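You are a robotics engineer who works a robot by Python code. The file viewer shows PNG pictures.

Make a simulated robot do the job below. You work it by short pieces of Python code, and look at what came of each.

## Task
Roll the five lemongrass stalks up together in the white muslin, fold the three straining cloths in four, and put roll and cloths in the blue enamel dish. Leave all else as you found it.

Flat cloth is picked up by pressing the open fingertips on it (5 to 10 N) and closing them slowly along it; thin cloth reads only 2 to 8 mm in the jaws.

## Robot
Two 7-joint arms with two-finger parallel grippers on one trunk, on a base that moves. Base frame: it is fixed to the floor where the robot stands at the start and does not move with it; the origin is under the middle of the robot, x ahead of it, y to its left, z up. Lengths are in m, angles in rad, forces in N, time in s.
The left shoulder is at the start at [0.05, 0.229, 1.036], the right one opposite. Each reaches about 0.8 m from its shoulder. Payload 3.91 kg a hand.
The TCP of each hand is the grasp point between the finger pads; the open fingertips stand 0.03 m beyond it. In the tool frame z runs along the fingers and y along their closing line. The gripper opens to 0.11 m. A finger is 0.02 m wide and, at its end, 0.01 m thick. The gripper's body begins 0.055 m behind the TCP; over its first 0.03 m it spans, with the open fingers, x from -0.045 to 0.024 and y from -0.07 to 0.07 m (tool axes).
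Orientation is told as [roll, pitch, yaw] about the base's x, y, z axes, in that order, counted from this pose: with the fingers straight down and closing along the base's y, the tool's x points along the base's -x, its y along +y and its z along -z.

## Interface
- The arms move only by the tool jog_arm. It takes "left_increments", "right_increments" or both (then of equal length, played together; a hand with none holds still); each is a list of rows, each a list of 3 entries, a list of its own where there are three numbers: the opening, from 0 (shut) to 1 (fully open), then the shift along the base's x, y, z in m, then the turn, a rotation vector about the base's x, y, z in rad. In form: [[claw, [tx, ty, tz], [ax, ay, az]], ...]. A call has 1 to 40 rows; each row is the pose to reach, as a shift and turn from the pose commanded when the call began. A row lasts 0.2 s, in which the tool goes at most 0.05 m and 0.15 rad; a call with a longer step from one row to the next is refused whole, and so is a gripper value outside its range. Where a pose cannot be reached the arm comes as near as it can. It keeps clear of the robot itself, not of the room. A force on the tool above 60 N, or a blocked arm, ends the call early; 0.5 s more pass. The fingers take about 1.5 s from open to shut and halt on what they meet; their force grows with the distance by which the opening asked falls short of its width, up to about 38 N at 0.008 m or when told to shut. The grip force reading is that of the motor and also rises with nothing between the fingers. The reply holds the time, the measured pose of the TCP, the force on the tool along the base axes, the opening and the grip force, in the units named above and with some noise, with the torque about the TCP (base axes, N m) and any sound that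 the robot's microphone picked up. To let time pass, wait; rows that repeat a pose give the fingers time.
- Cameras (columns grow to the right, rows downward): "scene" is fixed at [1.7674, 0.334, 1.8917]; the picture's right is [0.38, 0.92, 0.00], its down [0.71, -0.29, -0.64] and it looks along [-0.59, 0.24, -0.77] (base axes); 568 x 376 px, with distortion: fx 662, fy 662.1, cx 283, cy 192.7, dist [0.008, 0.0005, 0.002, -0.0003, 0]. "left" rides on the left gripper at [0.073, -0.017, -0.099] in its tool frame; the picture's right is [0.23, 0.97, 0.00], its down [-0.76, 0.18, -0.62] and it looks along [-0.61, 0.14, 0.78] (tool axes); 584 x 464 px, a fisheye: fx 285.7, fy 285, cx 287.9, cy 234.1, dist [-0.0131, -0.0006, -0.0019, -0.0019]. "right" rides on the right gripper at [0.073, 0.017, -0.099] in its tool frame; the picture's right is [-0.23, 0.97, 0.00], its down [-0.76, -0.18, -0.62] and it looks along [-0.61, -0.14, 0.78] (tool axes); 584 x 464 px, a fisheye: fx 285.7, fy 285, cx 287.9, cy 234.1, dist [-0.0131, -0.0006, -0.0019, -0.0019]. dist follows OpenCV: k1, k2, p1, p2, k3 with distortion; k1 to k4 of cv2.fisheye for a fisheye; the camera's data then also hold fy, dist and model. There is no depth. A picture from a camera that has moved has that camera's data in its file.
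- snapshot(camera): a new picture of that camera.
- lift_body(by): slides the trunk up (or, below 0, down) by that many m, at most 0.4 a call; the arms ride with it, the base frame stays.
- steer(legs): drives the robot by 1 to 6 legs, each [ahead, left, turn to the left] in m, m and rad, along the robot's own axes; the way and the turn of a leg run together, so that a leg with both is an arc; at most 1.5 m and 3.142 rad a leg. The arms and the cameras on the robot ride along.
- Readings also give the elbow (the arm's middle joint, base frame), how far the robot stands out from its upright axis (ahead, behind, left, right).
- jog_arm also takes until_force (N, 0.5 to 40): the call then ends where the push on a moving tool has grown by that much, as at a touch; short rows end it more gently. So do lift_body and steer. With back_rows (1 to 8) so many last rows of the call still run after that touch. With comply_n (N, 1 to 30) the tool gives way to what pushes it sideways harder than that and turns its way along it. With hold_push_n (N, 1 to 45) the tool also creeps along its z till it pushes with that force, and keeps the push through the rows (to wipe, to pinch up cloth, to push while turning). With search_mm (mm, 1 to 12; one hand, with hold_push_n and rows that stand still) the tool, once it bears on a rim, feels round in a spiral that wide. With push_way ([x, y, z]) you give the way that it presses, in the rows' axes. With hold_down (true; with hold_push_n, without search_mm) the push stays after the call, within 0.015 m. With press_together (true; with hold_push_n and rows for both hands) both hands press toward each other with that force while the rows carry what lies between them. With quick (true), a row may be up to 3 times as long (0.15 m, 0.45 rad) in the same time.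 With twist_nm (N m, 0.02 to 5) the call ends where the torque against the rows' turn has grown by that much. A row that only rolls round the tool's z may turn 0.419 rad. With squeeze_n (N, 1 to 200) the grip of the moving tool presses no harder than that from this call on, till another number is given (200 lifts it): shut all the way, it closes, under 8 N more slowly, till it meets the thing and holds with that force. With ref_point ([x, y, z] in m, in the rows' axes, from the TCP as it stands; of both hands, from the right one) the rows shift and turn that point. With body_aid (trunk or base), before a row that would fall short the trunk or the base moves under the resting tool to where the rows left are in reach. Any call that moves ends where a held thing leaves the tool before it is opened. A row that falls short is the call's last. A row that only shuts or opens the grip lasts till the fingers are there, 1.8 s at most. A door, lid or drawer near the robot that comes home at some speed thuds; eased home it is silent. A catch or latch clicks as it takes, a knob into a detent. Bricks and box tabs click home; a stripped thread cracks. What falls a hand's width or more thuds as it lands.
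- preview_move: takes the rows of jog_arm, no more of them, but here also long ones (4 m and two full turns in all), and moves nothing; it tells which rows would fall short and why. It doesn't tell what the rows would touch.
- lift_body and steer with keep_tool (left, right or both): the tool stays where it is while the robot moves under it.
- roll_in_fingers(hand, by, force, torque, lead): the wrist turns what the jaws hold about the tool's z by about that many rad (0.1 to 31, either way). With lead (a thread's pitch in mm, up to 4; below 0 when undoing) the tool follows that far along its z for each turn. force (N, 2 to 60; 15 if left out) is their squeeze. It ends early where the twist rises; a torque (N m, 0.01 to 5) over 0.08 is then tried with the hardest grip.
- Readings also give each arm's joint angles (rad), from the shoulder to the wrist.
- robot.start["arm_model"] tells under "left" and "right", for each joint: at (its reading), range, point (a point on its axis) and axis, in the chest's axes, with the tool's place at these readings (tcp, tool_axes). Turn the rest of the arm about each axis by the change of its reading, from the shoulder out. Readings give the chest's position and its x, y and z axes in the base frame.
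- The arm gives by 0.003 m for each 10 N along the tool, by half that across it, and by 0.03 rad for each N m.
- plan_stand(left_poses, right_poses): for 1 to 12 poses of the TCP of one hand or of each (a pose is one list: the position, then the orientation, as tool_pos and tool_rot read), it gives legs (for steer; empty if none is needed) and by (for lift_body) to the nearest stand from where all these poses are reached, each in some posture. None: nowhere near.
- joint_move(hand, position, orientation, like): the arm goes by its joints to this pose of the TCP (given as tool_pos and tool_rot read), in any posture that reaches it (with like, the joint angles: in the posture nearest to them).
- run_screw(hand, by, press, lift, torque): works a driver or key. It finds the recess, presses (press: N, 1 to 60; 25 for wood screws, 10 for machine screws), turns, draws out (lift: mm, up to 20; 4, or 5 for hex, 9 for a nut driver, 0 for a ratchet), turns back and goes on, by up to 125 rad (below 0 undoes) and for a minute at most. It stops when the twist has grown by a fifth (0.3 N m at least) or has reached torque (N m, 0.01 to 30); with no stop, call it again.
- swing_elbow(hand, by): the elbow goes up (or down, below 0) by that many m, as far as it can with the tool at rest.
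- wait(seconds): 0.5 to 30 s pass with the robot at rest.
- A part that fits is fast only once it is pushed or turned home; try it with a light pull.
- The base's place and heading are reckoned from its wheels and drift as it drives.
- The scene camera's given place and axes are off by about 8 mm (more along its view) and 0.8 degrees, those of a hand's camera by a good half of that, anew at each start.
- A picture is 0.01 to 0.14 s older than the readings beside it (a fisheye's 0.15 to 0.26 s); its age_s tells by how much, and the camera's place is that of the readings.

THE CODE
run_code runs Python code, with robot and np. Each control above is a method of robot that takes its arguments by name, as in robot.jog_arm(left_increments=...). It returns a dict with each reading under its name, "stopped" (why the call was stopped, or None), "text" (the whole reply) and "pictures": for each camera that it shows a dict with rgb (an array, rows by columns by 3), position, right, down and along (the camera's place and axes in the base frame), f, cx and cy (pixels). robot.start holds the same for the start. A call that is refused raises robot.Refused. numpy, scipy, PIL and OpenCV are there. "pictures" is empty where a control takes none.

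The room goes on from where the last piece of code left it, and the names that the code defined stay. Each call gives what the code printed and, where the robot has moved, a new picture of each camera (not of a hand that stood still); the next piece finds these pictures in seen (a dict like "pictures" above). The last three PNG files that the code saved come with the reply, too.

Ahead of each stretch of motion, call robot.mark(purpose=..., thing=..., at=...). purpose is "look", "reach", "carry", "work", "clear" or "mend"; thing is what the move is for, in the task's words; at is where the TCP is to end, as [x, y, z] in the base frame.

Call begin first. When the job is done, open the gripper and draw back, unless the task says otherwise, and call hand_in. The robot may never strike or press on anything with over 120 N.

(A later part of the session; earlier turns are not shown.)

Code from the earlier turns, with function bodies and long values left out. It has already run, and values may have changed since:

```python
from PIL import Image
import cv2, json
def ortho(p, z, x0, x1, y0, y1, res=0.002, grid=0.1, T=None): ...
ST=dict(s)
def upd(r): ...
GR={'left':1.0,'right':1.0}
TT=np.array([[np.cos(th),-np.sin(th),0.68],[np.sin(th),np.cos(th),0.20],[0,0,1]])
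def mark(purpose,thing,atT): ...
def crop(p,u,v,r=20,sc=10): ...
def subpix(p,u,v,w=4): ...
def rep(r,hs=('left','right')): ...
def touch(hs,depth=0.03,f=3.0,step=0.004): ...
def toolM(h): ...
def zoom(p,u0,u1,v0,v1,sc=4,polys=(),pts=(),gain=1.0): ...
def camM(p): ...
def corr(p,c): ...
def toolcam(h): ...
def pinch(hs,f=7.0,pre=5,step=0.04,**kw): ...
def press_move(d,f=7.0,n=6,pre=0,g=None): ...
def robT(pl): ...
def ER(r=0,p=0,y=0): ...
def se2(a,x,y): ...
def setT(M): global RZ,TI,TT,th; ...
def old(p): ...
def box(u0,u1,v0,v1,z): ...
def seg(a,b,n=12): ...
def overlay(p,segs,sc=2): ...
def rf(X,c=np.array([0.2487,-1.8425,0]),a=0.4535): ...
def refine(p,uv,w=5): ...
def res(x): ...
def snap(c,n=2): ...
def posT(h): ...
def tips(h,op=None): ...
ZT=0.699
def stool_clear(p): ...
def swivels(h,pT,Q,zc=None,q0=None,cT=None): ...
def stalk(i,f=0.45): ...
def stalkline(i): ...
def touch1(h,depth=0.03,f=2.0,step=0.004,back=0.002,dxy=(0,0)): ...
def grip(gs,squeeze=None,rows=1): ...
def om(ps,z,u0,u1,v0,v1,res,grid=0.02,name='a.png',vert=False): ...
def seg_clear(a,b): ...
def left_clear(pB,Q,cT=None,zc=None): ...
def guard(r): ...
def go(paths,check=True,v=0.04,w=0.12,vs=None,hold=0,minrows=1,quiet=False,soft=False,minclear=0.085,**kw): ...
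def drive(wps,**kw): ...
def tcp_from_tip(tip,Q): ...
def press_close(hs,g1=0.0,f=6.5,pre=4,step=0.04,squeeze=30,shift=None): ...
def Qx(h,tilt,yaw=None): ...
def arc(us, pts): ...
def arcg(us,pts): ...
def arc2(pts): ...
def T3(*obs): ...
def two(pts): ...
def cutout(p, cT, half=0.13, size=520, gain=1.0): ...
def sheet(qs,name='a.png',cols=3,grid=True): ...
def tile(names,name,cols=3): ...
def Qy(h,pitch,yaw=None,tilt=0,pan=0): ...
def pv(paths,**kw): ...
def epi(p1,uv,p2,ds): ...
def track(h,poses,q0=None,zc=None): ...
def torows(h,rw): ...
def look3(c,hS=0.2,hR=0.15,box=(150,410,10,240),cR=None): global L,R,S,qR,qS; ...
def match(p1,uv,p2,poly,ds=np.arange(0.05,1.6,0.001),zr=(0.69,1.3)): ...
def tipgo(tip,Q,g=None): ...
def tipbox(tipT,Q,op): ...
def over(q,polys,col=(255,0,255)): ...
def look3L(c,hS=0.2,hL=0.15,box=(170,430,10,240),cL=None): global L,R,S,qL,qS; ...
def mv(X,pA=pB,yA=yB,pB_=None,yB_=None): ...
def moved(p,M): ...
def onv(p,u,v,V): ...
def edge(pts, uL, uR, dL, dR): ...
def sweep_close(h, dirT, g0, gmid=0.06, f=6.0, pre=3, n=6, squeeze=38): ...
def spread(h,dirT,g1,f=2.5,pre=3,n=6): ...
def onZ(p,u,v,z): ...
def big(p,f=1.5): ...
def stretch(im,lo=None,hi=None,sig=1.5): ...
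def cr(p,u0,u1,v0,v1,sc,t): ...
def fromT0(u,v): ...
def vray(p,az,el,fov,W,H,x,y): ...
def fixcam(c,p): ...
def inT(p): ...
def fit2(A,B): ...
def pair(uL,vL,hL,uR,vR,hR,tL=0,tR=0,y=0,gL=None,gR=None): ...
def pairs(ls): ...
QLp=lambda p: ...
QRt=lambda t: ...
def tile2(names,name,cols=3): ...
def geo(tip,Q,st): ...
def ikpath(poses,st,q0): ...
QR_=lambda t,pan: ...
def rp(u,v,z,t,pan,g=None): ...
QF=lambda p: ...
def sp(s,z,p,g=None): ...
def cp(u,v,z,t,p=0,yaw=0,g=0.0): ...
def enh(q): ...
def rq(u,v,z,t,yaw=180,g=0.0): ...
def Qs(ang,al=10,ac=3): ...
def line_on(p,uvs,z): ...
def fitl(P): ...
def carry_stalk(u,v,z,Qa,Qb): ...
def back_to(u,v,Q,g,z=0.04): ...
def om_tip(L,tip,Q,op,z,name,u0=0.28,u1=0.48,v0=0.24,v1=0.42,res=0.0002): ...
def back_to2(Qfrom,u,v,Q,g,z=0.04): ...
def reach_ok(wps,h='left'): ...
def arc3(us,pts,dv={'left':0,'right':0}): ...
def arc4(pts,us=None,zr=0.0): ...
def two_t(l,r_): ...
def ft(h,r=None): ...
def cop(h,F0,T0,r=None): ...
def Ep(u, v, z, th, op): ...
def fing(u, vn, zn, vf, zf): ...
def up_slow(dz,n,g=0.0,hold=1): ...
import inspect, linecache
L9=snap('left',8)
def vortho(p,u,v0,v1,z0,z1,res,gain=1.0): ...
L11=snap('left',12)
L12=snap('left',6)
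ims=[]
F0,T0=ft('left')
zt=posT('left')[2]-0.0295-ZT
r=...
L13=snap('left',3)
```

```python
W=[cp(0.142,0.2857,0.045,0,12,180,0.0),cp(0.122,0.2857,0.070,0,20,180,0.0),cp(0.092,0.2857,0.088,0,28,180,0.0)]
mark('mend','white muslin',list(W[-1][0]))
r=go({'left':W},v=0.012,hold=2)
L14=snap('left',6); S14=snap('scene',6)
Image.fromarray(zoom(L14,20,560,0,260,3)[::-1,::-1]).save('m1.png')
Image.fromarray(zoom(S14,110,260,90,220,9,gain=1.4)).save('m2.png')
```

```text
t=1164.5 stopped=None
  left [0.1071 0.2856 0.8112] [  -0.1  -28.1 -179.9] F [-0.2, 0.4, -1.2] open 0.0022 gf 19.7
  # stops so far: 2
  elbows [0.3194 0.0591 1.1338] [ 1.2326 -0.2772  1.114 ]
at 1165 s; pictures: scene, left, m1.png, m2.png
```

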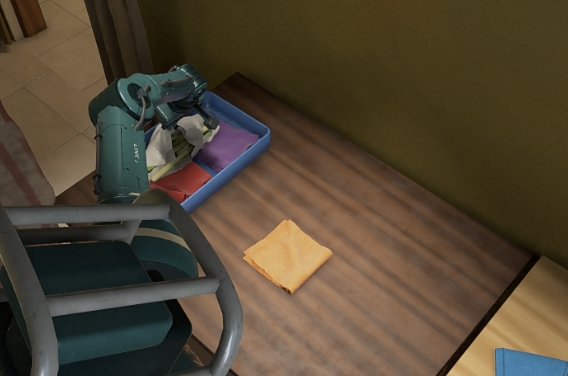

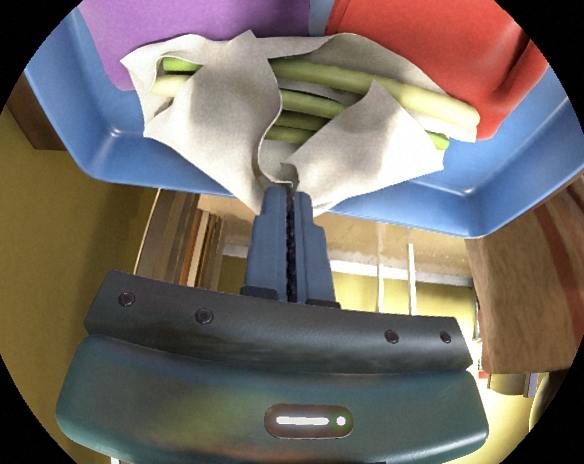

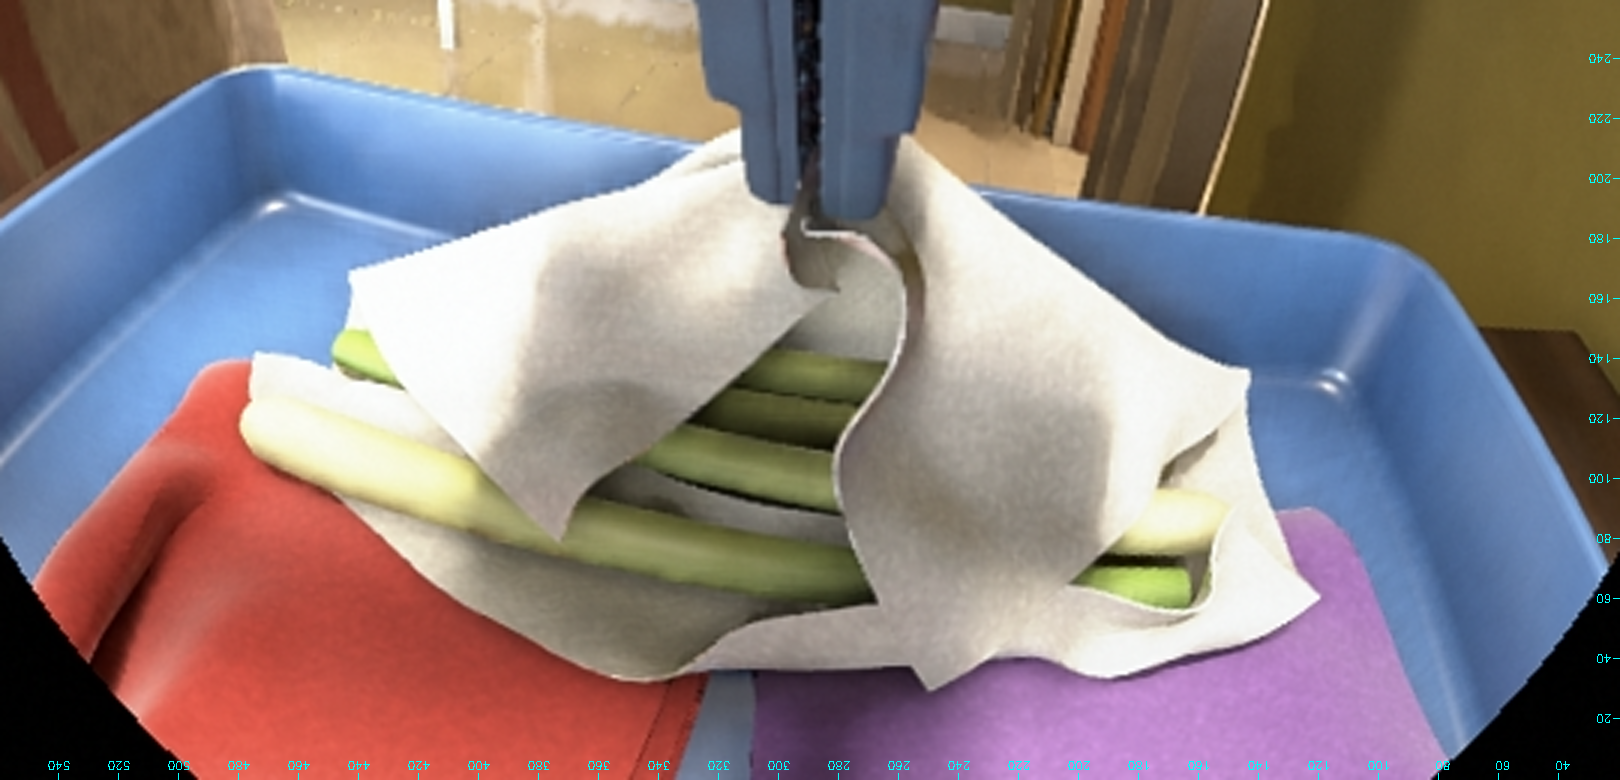

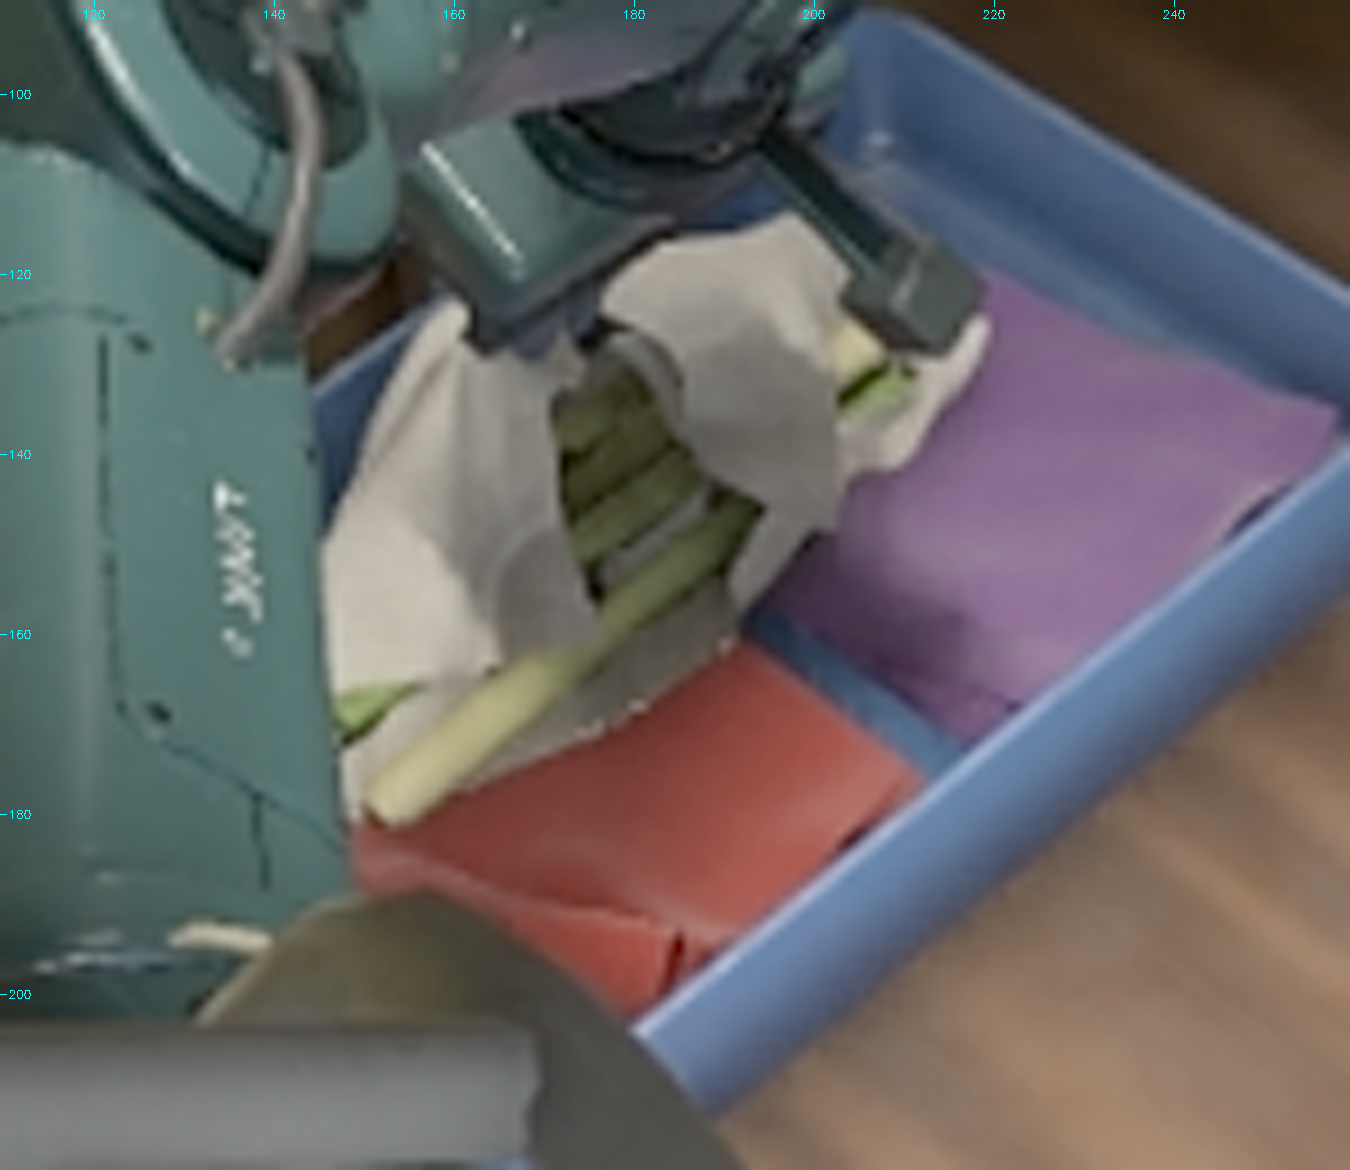

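```python
ims=[ortho(L14,ZT+0.02,0.03,0.21,0.13,0.44,0.0003,0.01,TT),ortho(S14,ZT+0.015,0.03,0.21,0.13,0.44,0.0003,0.01,TT)]
Image.fromarray(np.hstack(ims)).save('m1.png')
```

```text
at 1165 s; pictures: m1.png
```

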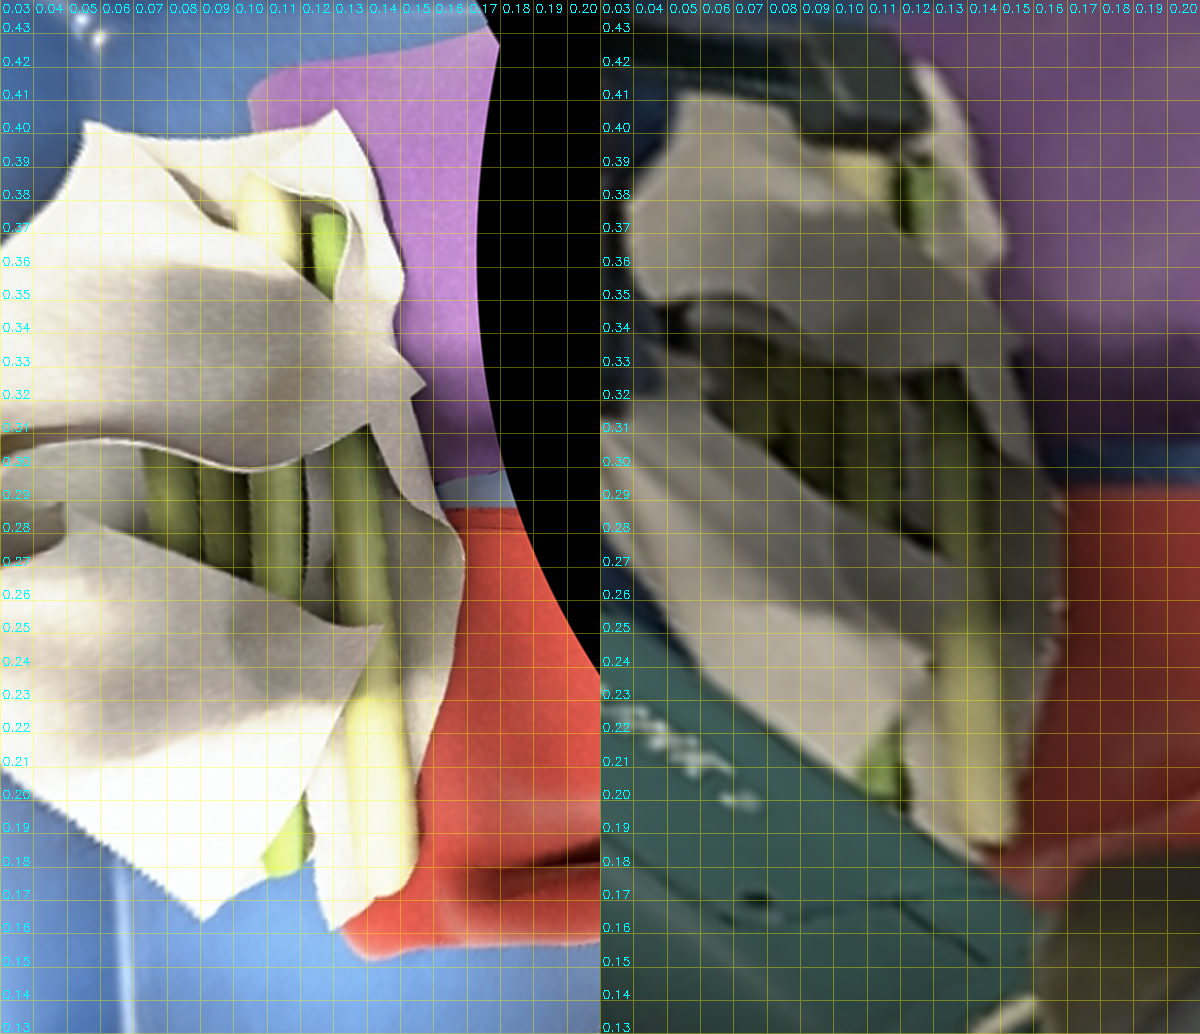

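```python
W=[cp(0.06,0.2857,0.092,0,34,180,0.0),cp(0.028,0.2857,0.076,0,41,180,0.0)]
pv({'left':W})
mark('mend','white muslin',list(W[-1][0]))
r=go({'left':W},v=0.012,hold=2)
L15=snap('left',6); S15=snap('scene',6)
Image.fromarray(zoom(L15,20,560,0,260,3,gain=1.3)[::-1,::-1]).save('m1.png')
Image.fromarray(zoom(S15,110,260,90,220,9,gain=1.4)).save('m2.png')
```

```text
2 rows; clear 0.1694291592515937 | every row is in reach
t=1166.4 stopped=None
  left [0.0479 0.2866 0.7978] [  0.3 -41.  179.9] F [0.6, 0.8, -0.6] open 0.0022 gf 19.8
  # stops so far: 2
  elbows [0.3547 0.0942 1.083 ] [ 1.2326 -0.2772  1.114 ]
at 1167 s; pictures: scene, left, m1.png, m2.png
```

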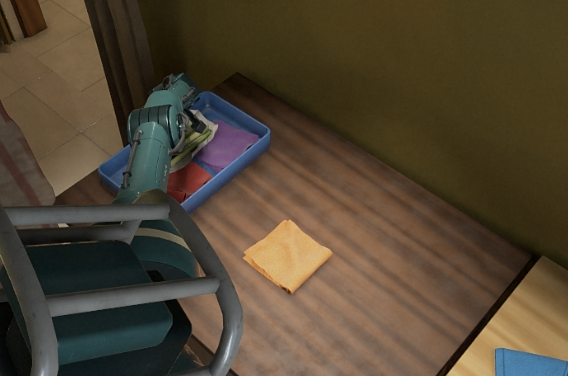

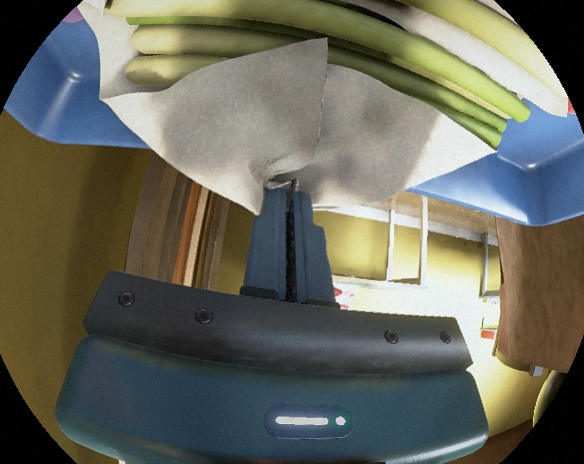

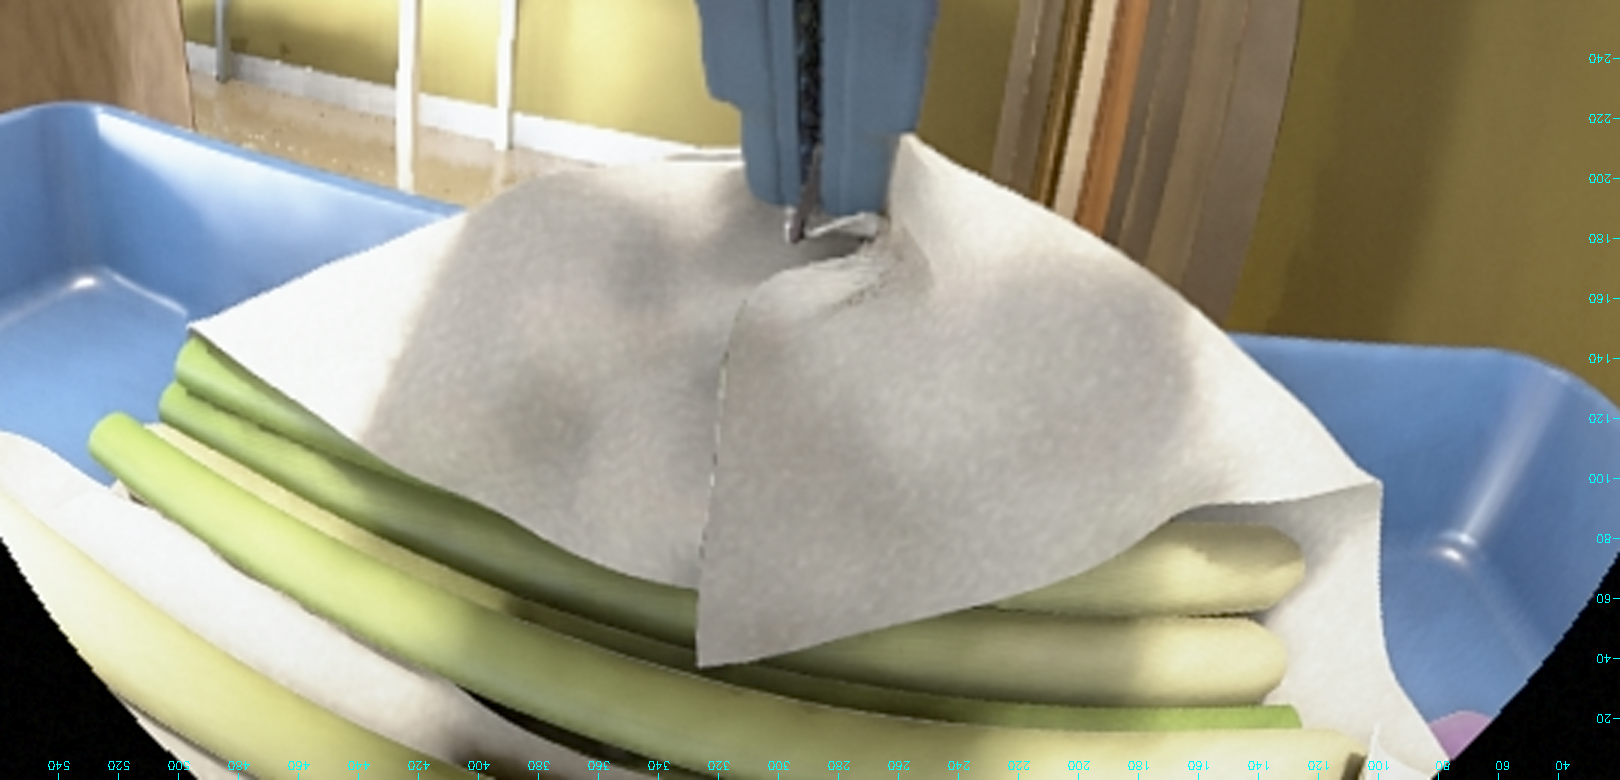

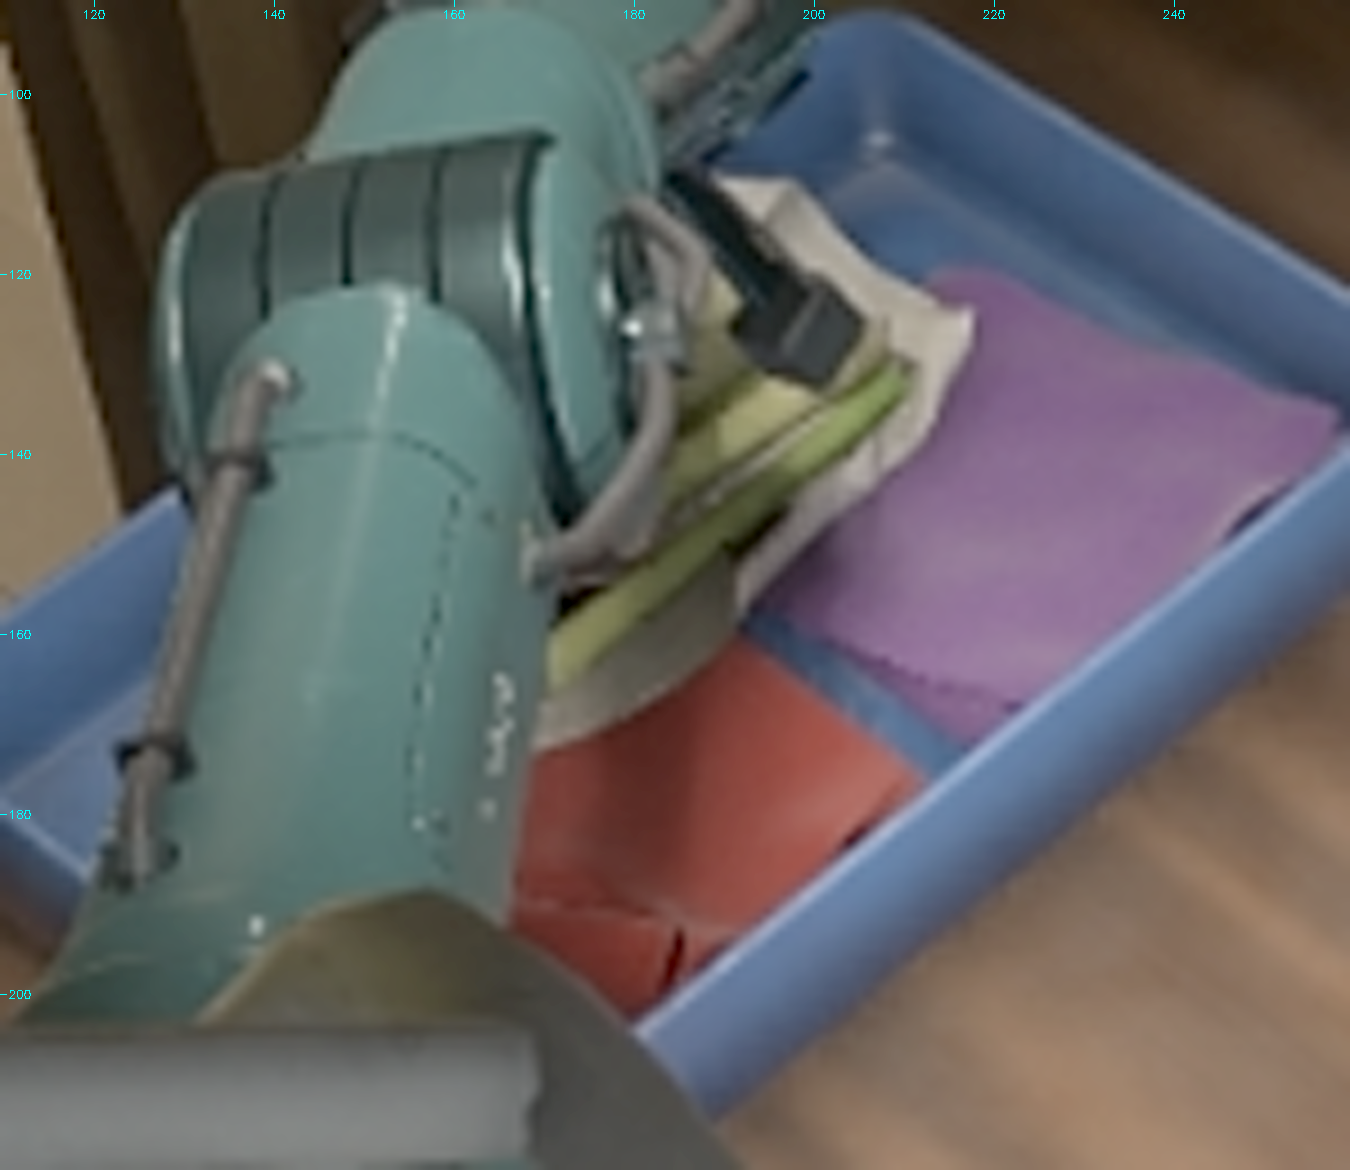

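```python
mark('clear','white muslin',[0.2,0.29,0.87])
r=upd(robot.jog_arm(left_increments=[[0.1,[0,0,0],[0,0,0]],[0.2,[0,0,0],[0,0,0]],[0.28,[0,0,0],[0,0,0]],[0.28,[0,0,0],[0,0,0]]],squeeze_n=200)); GR['left']=0.28; rep(r,['left'])
W=[cp(0.05,0.2857,0.105,0,39,180,0.3),cp(0.16,0.287,0.145,0,15,150,0.45)]
r=go({'left':W},vs=[0.012,0.03],hold=1)
L16=snap('left',6); S16=snap('scene',6)
Image.fromarray(cv2.resize(L16['rgb'],None,fx=2.6,fy=2.6,interpolation=cv2.INTER_CUBIC)).save('m1.png')
Image.fromarray(zoom(S16,110,260,90,220,9,gain=1.4)).save('m2.png')
om([S16],ZT+0.005,0.38,0.68,0.12,0.42,0.0004,0.02,'m3.png')
```

```text
t=1182.3 stopped=None
  left [0.0475 0.2857 0.7979] [  0.3 -41.  179.9] F [0.0, 0.2, -1.0] open 0.0311 gf 0.1
  # stops so far: 2
t=1185.0 stopped=None
  left [0.1677 0.2868 0.8734] [  7.3 -12.9 149. ] F [-0.3, 0.1, -0.9] open 0.0482 gf 0.1
  # stops so far: 2
  elbows [0.2956 0.0157 1.162 ] [ 1.2326 -0.2772  1.114 ]
at 1185 s; pictures: scene, left, m1.png, m2.png, m3.png
```

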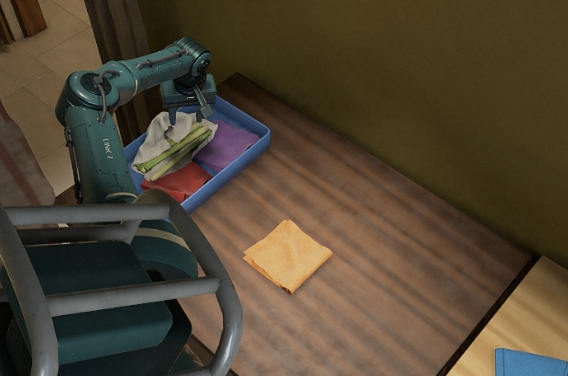

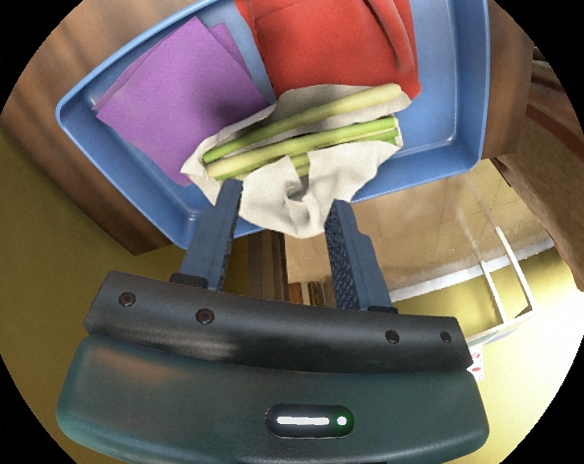

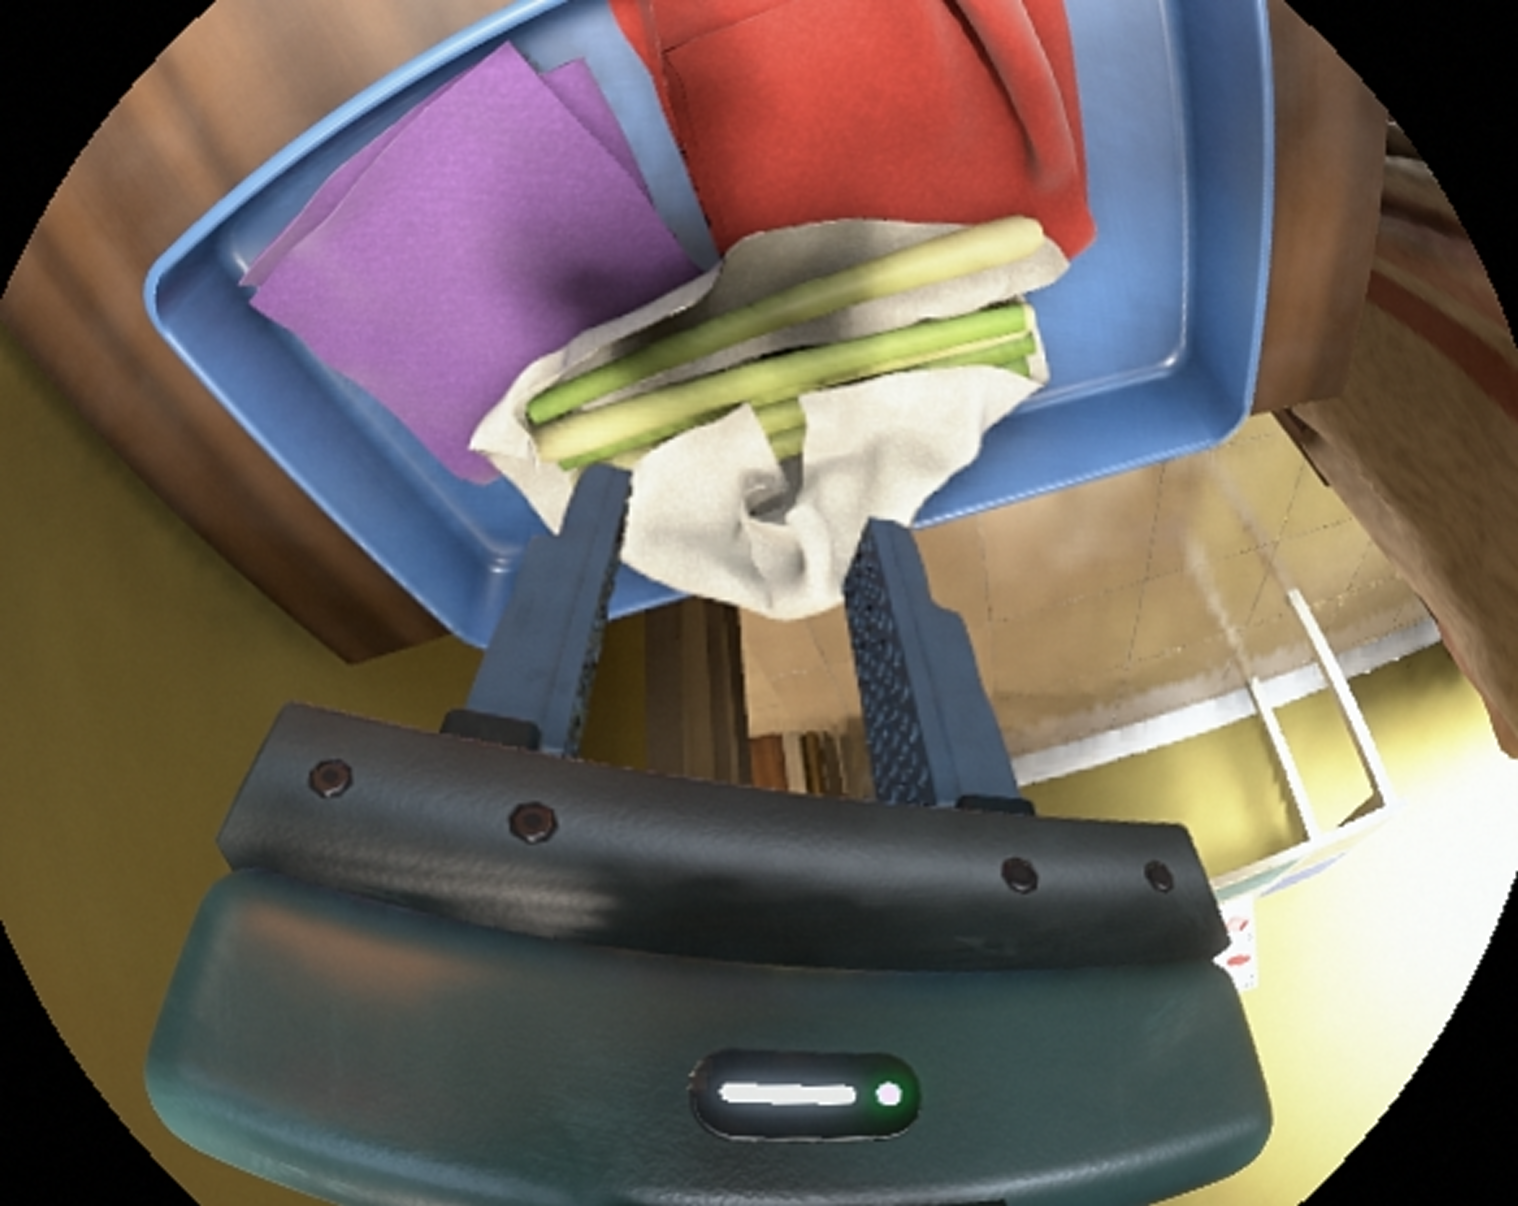

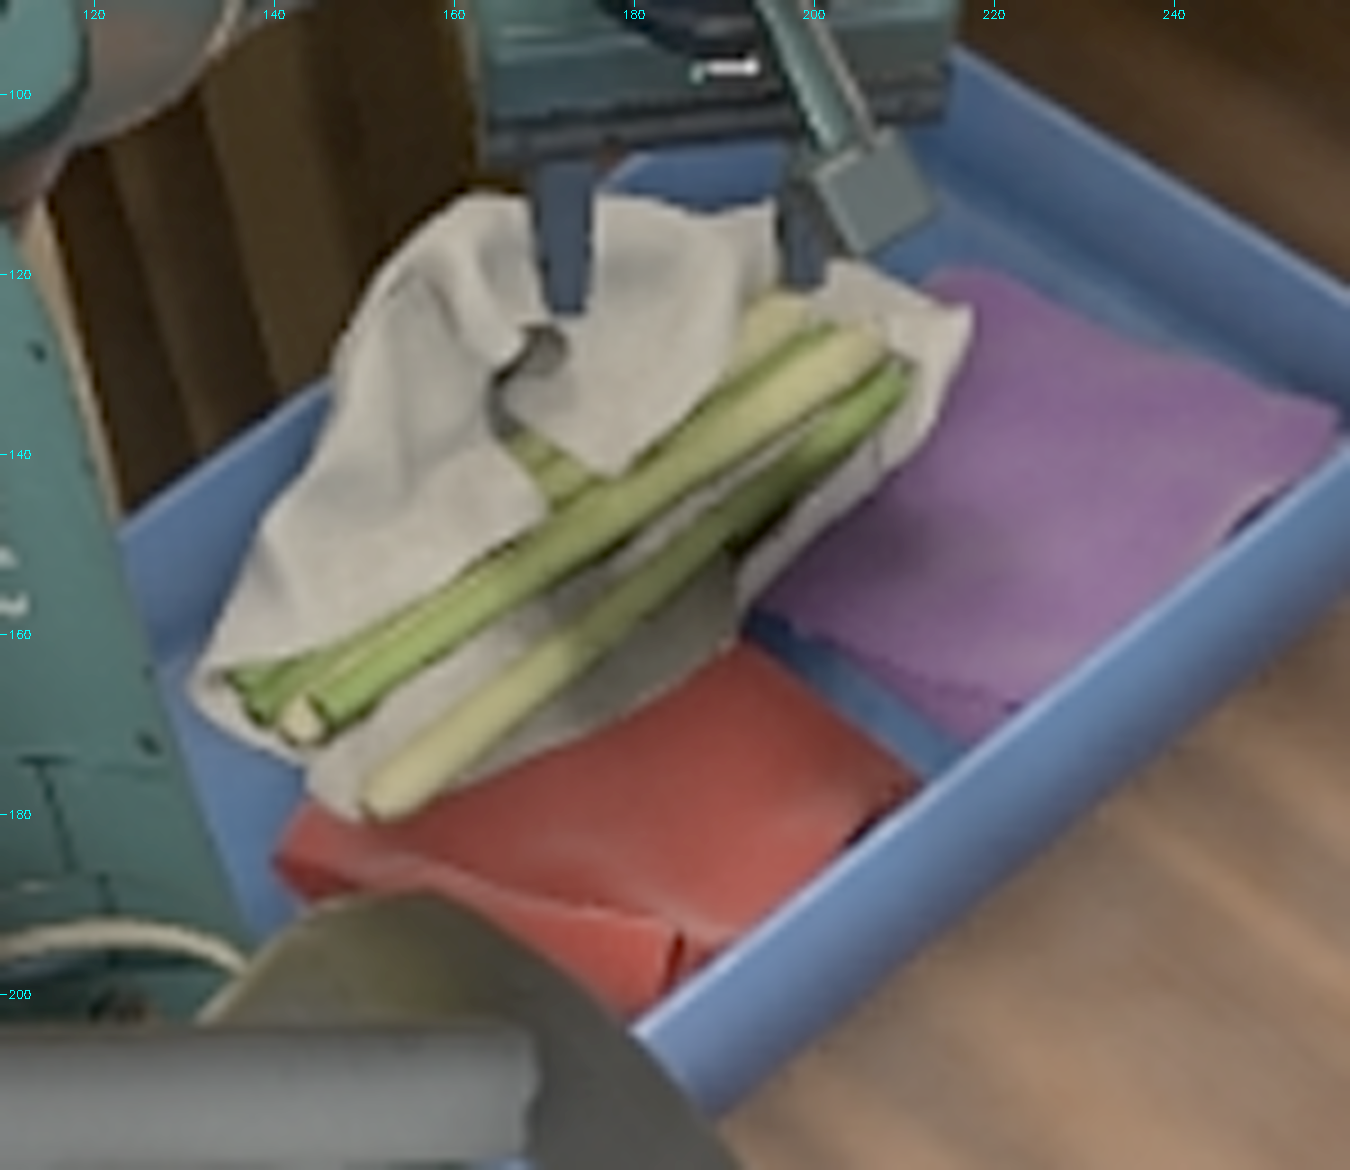

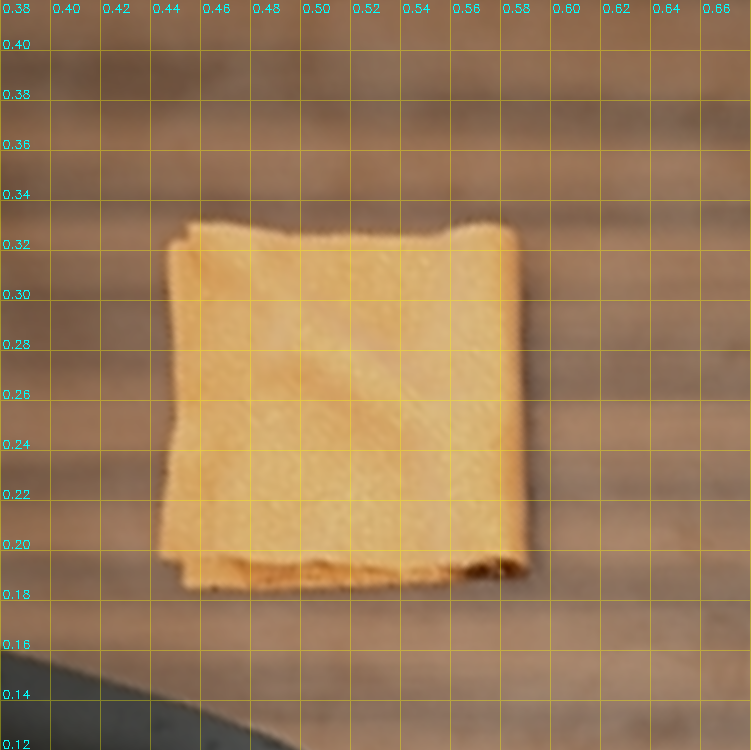

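```python
keys=sorted([k for k in linecache.cache if k.startswith('code')],key=lambda s:int(''.join(c for c in s if c.isdigit()) or 0))
W=[cp(0.33,0.30,0.14,0,4,170,0.36),cp(0.50,0.31,0.09,-5,0,180,0.36),cp(0.52,0.311,0.05,-7,0,180,0.36)]
pv({'left':W})
mark('mend','straining cloth (orange): out of the way of the dish',list(W[-1][0]))
r=go({'left':W},vs=[0.045,0.045,0.025],hold=1)
print(ST['left_joint angles'])
L=snap('left',4); S=snap('scene',4)
om([L,S],ZT+0.006,0.42,0.64,0.16,0.38,0.0003,0.01,'m1.png')
```

```text
11 rows; clear 0.12866324459982256 | every row is in reach
t=1187.8 stopped=None
  left [0.5198 0.3153 0.7785] [   6.9    0.2 -179.8] F [0.1, 0.2, -0.7] open 0.0403 gf 0.1
  # stops so far: 2
  elbows [0.3719 0.1162 1.1068] [ 1.2326 -0.2772  1.114 ]
[1.145, 1.401, -1.63, 1.419, 1.656, -1.182, 2.199]
at 1188 s; pictures: scene, left, m1.png
```

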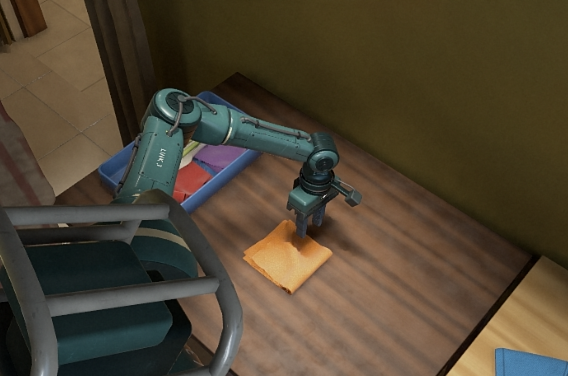

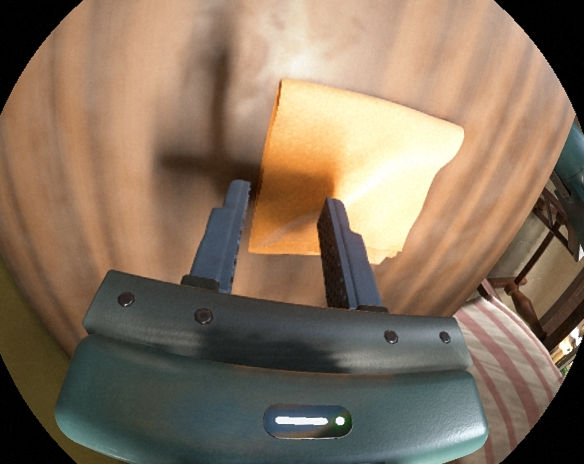

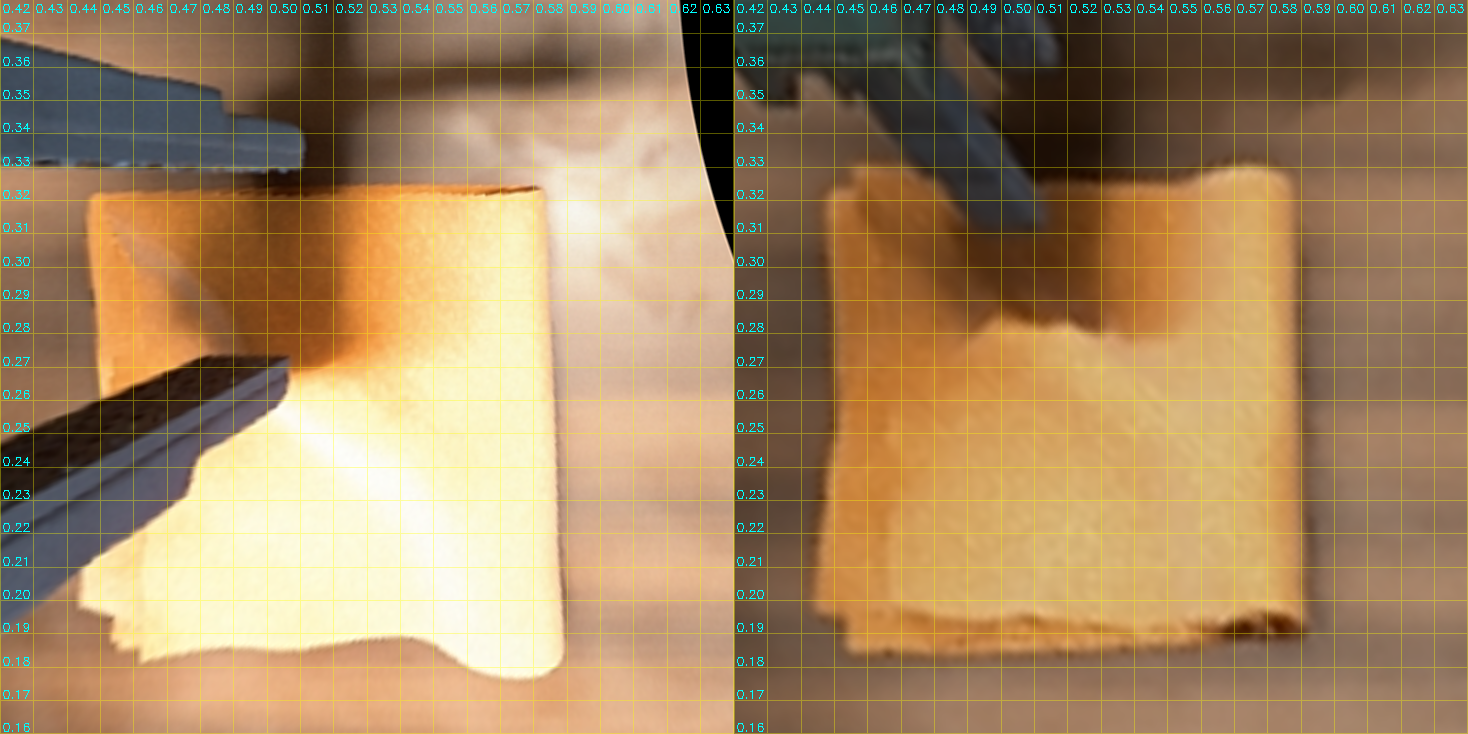

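```python
r=go({'left':[cp(0.52,0.308,0.03,-7,0,180,0.36),cp(0.52,0.308,0.0115,-7,0,180,0.36)]},vs=[0.02,0.012])
r=sweep_close('left',(0,-1),0.36,pre=3,n=6)
L=snap('left',3); a=zoom(L,180,480,50,290,3)
print(posT('left'))
Image.fromarray(a).save('m1.png')
```

```text
t=1189.0 stopped=None
  left [0.5202 0.3113 0.7398] [  7.3  -0.2 179.8] F [-0.4, -0.1, -1.0] open 0.0403 gf 0.1
  # stops so far: 2
  elbows [0.3851 0.1239 1.0929] [ 1.2326 -0.2772  1.114 ]
t=1195.9 stopped=None
  left [0.521  0.2952 0.7356] [  6.7   0.1 179.8] F [-1.2, 1.5, 5.5] open 0.0081 gf 7.8
  # stops so far: 2
[0.521  0.2952 0.7356]
at 1196 s; pictures: scene, left, m1.png
```

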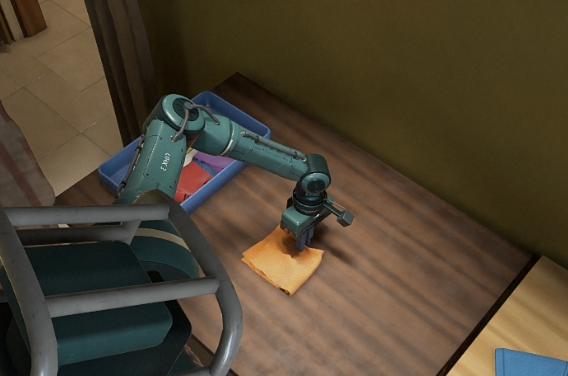

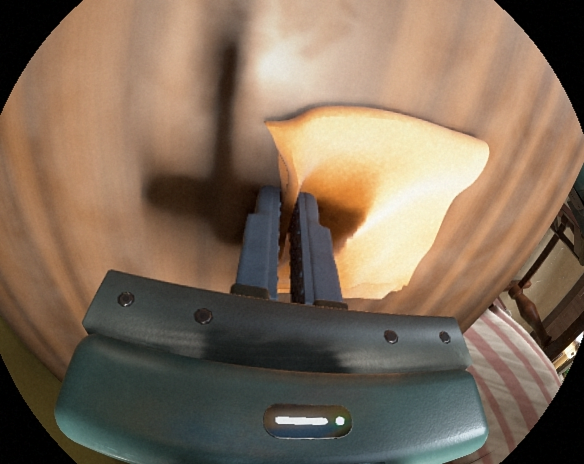

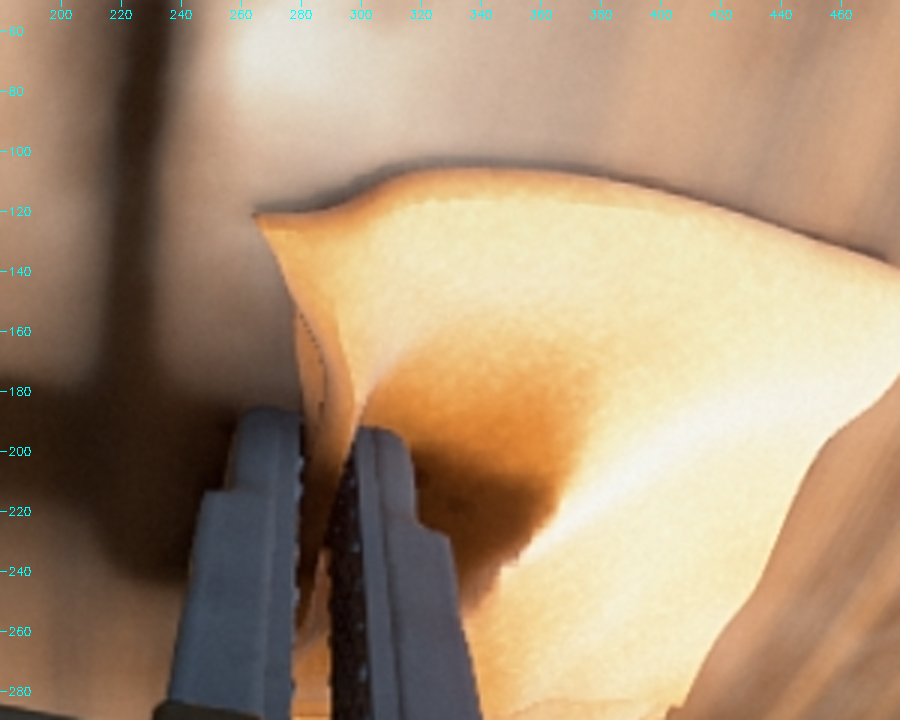

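```python
r=go({'left':[cp(0.521,0.294,0.013,-7,0,180,0.0)]},v=0.004,hold=3)
if ST['left_finger_force']>20:
    mark('mend','straining cloth (orange): out of the way of the dish',list(cp(0.521,0.395,0.013,-5,0,180,0.0)[0]))
    r=go({'left':[cp(0.521,0.395,0.013,-5,0,180,0.0)]},v=0.018,hold=1)
L=snap('left',3); S=snap('scene',4)
om([L,S],ZT+0.006,0.42,0.64,0.24,0.46,0.0003,0.01,'m1.png')
```

```text
t=1197.0 stopped=None
  left [0.5203 0.2962 0.7379] [   7.5    0.1 -179.8] F [-0.4, -0.1, -0.6] open 0.0078 gf 6.3
  # stops so far: 2
  elbows [0.3766 0.1177 1.096 ] [ 1.2326 -0.2772  1.114 ]
at 1197 s; pictures: scene, m1.png
```

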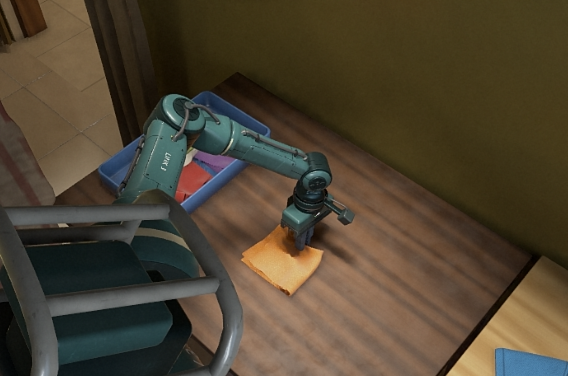

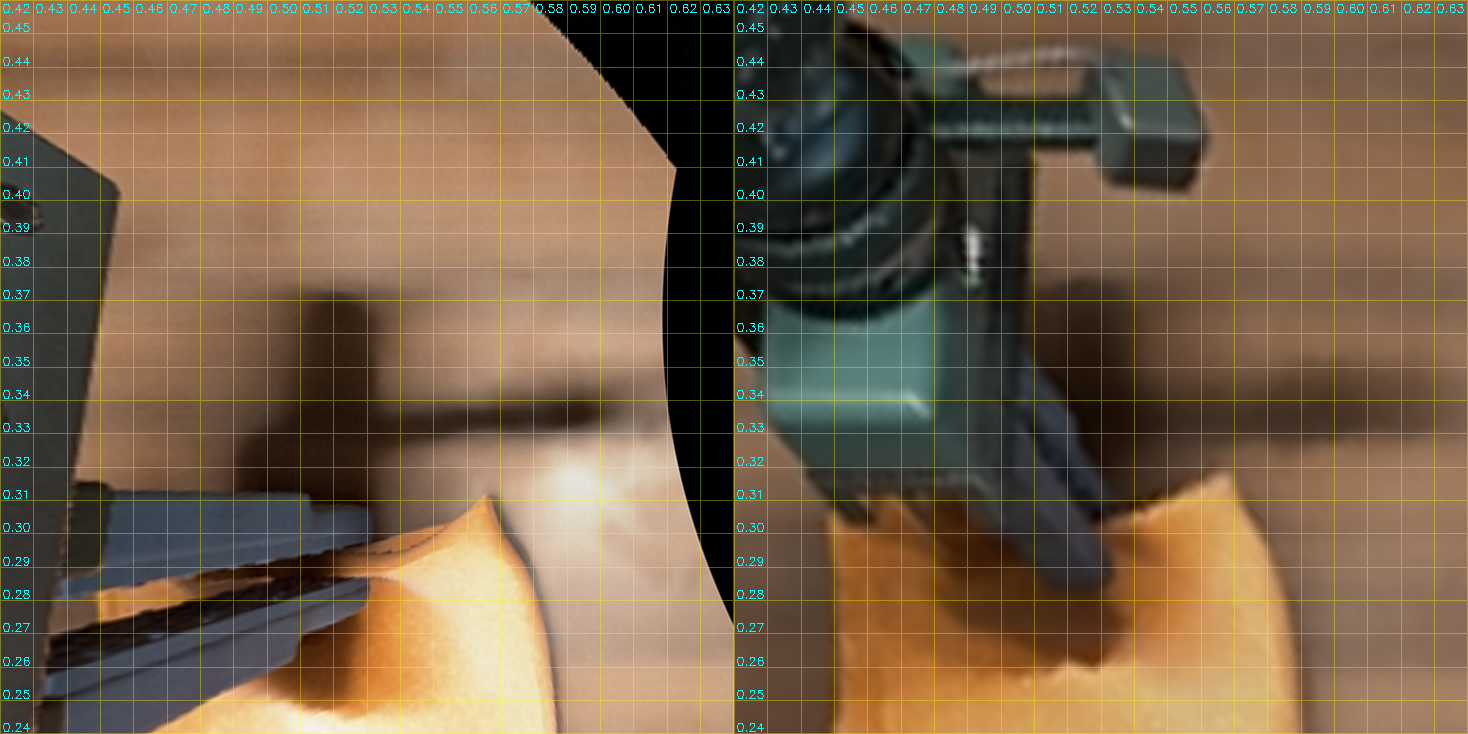

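```python
r=grip({'left':0.0},38,rows=2)
print(ST['left_finger_force'])
if ST['left_finger_force']>5:
    mark('mend','straining cloth (orange): out of the way of the dish',list(cp(0.521,0.395,0.013,-5,0,180,0.0)[0]))
    r=go({'left':[cp(0.521,0.395,0.013,-5,0,180,0.0)]},v=0.018,hold=1)
L=snap('left',3); S=snap('scene',4)
om([L,S],ZT+0.006,0.42,0.64,0.24,0.46,0.0003,0.01,'m1.png')
```

```text
t=1197.5 stopped=None
  left [0.5202 0.2962 0.7379] [   7.5    0.1 -179.8] F [-0.4, 0.0, -0.6] open 0.0078 gf 6.7
  # stops so far: 2
6.7
t=1199.3 stopped=None
  left [0.5211 0.3973 0.7423] [  5.2  -0.3 179.8] F [0.1, 0.0, -0.6] open 0.0078 gf 6.2
  # stops so far: 2
  elbows [0.4458 0.1554 1.0641] [ 1.2326 -0.2772  1.114 ]
at 1199 s; pictures: scene, left, m1.png
```

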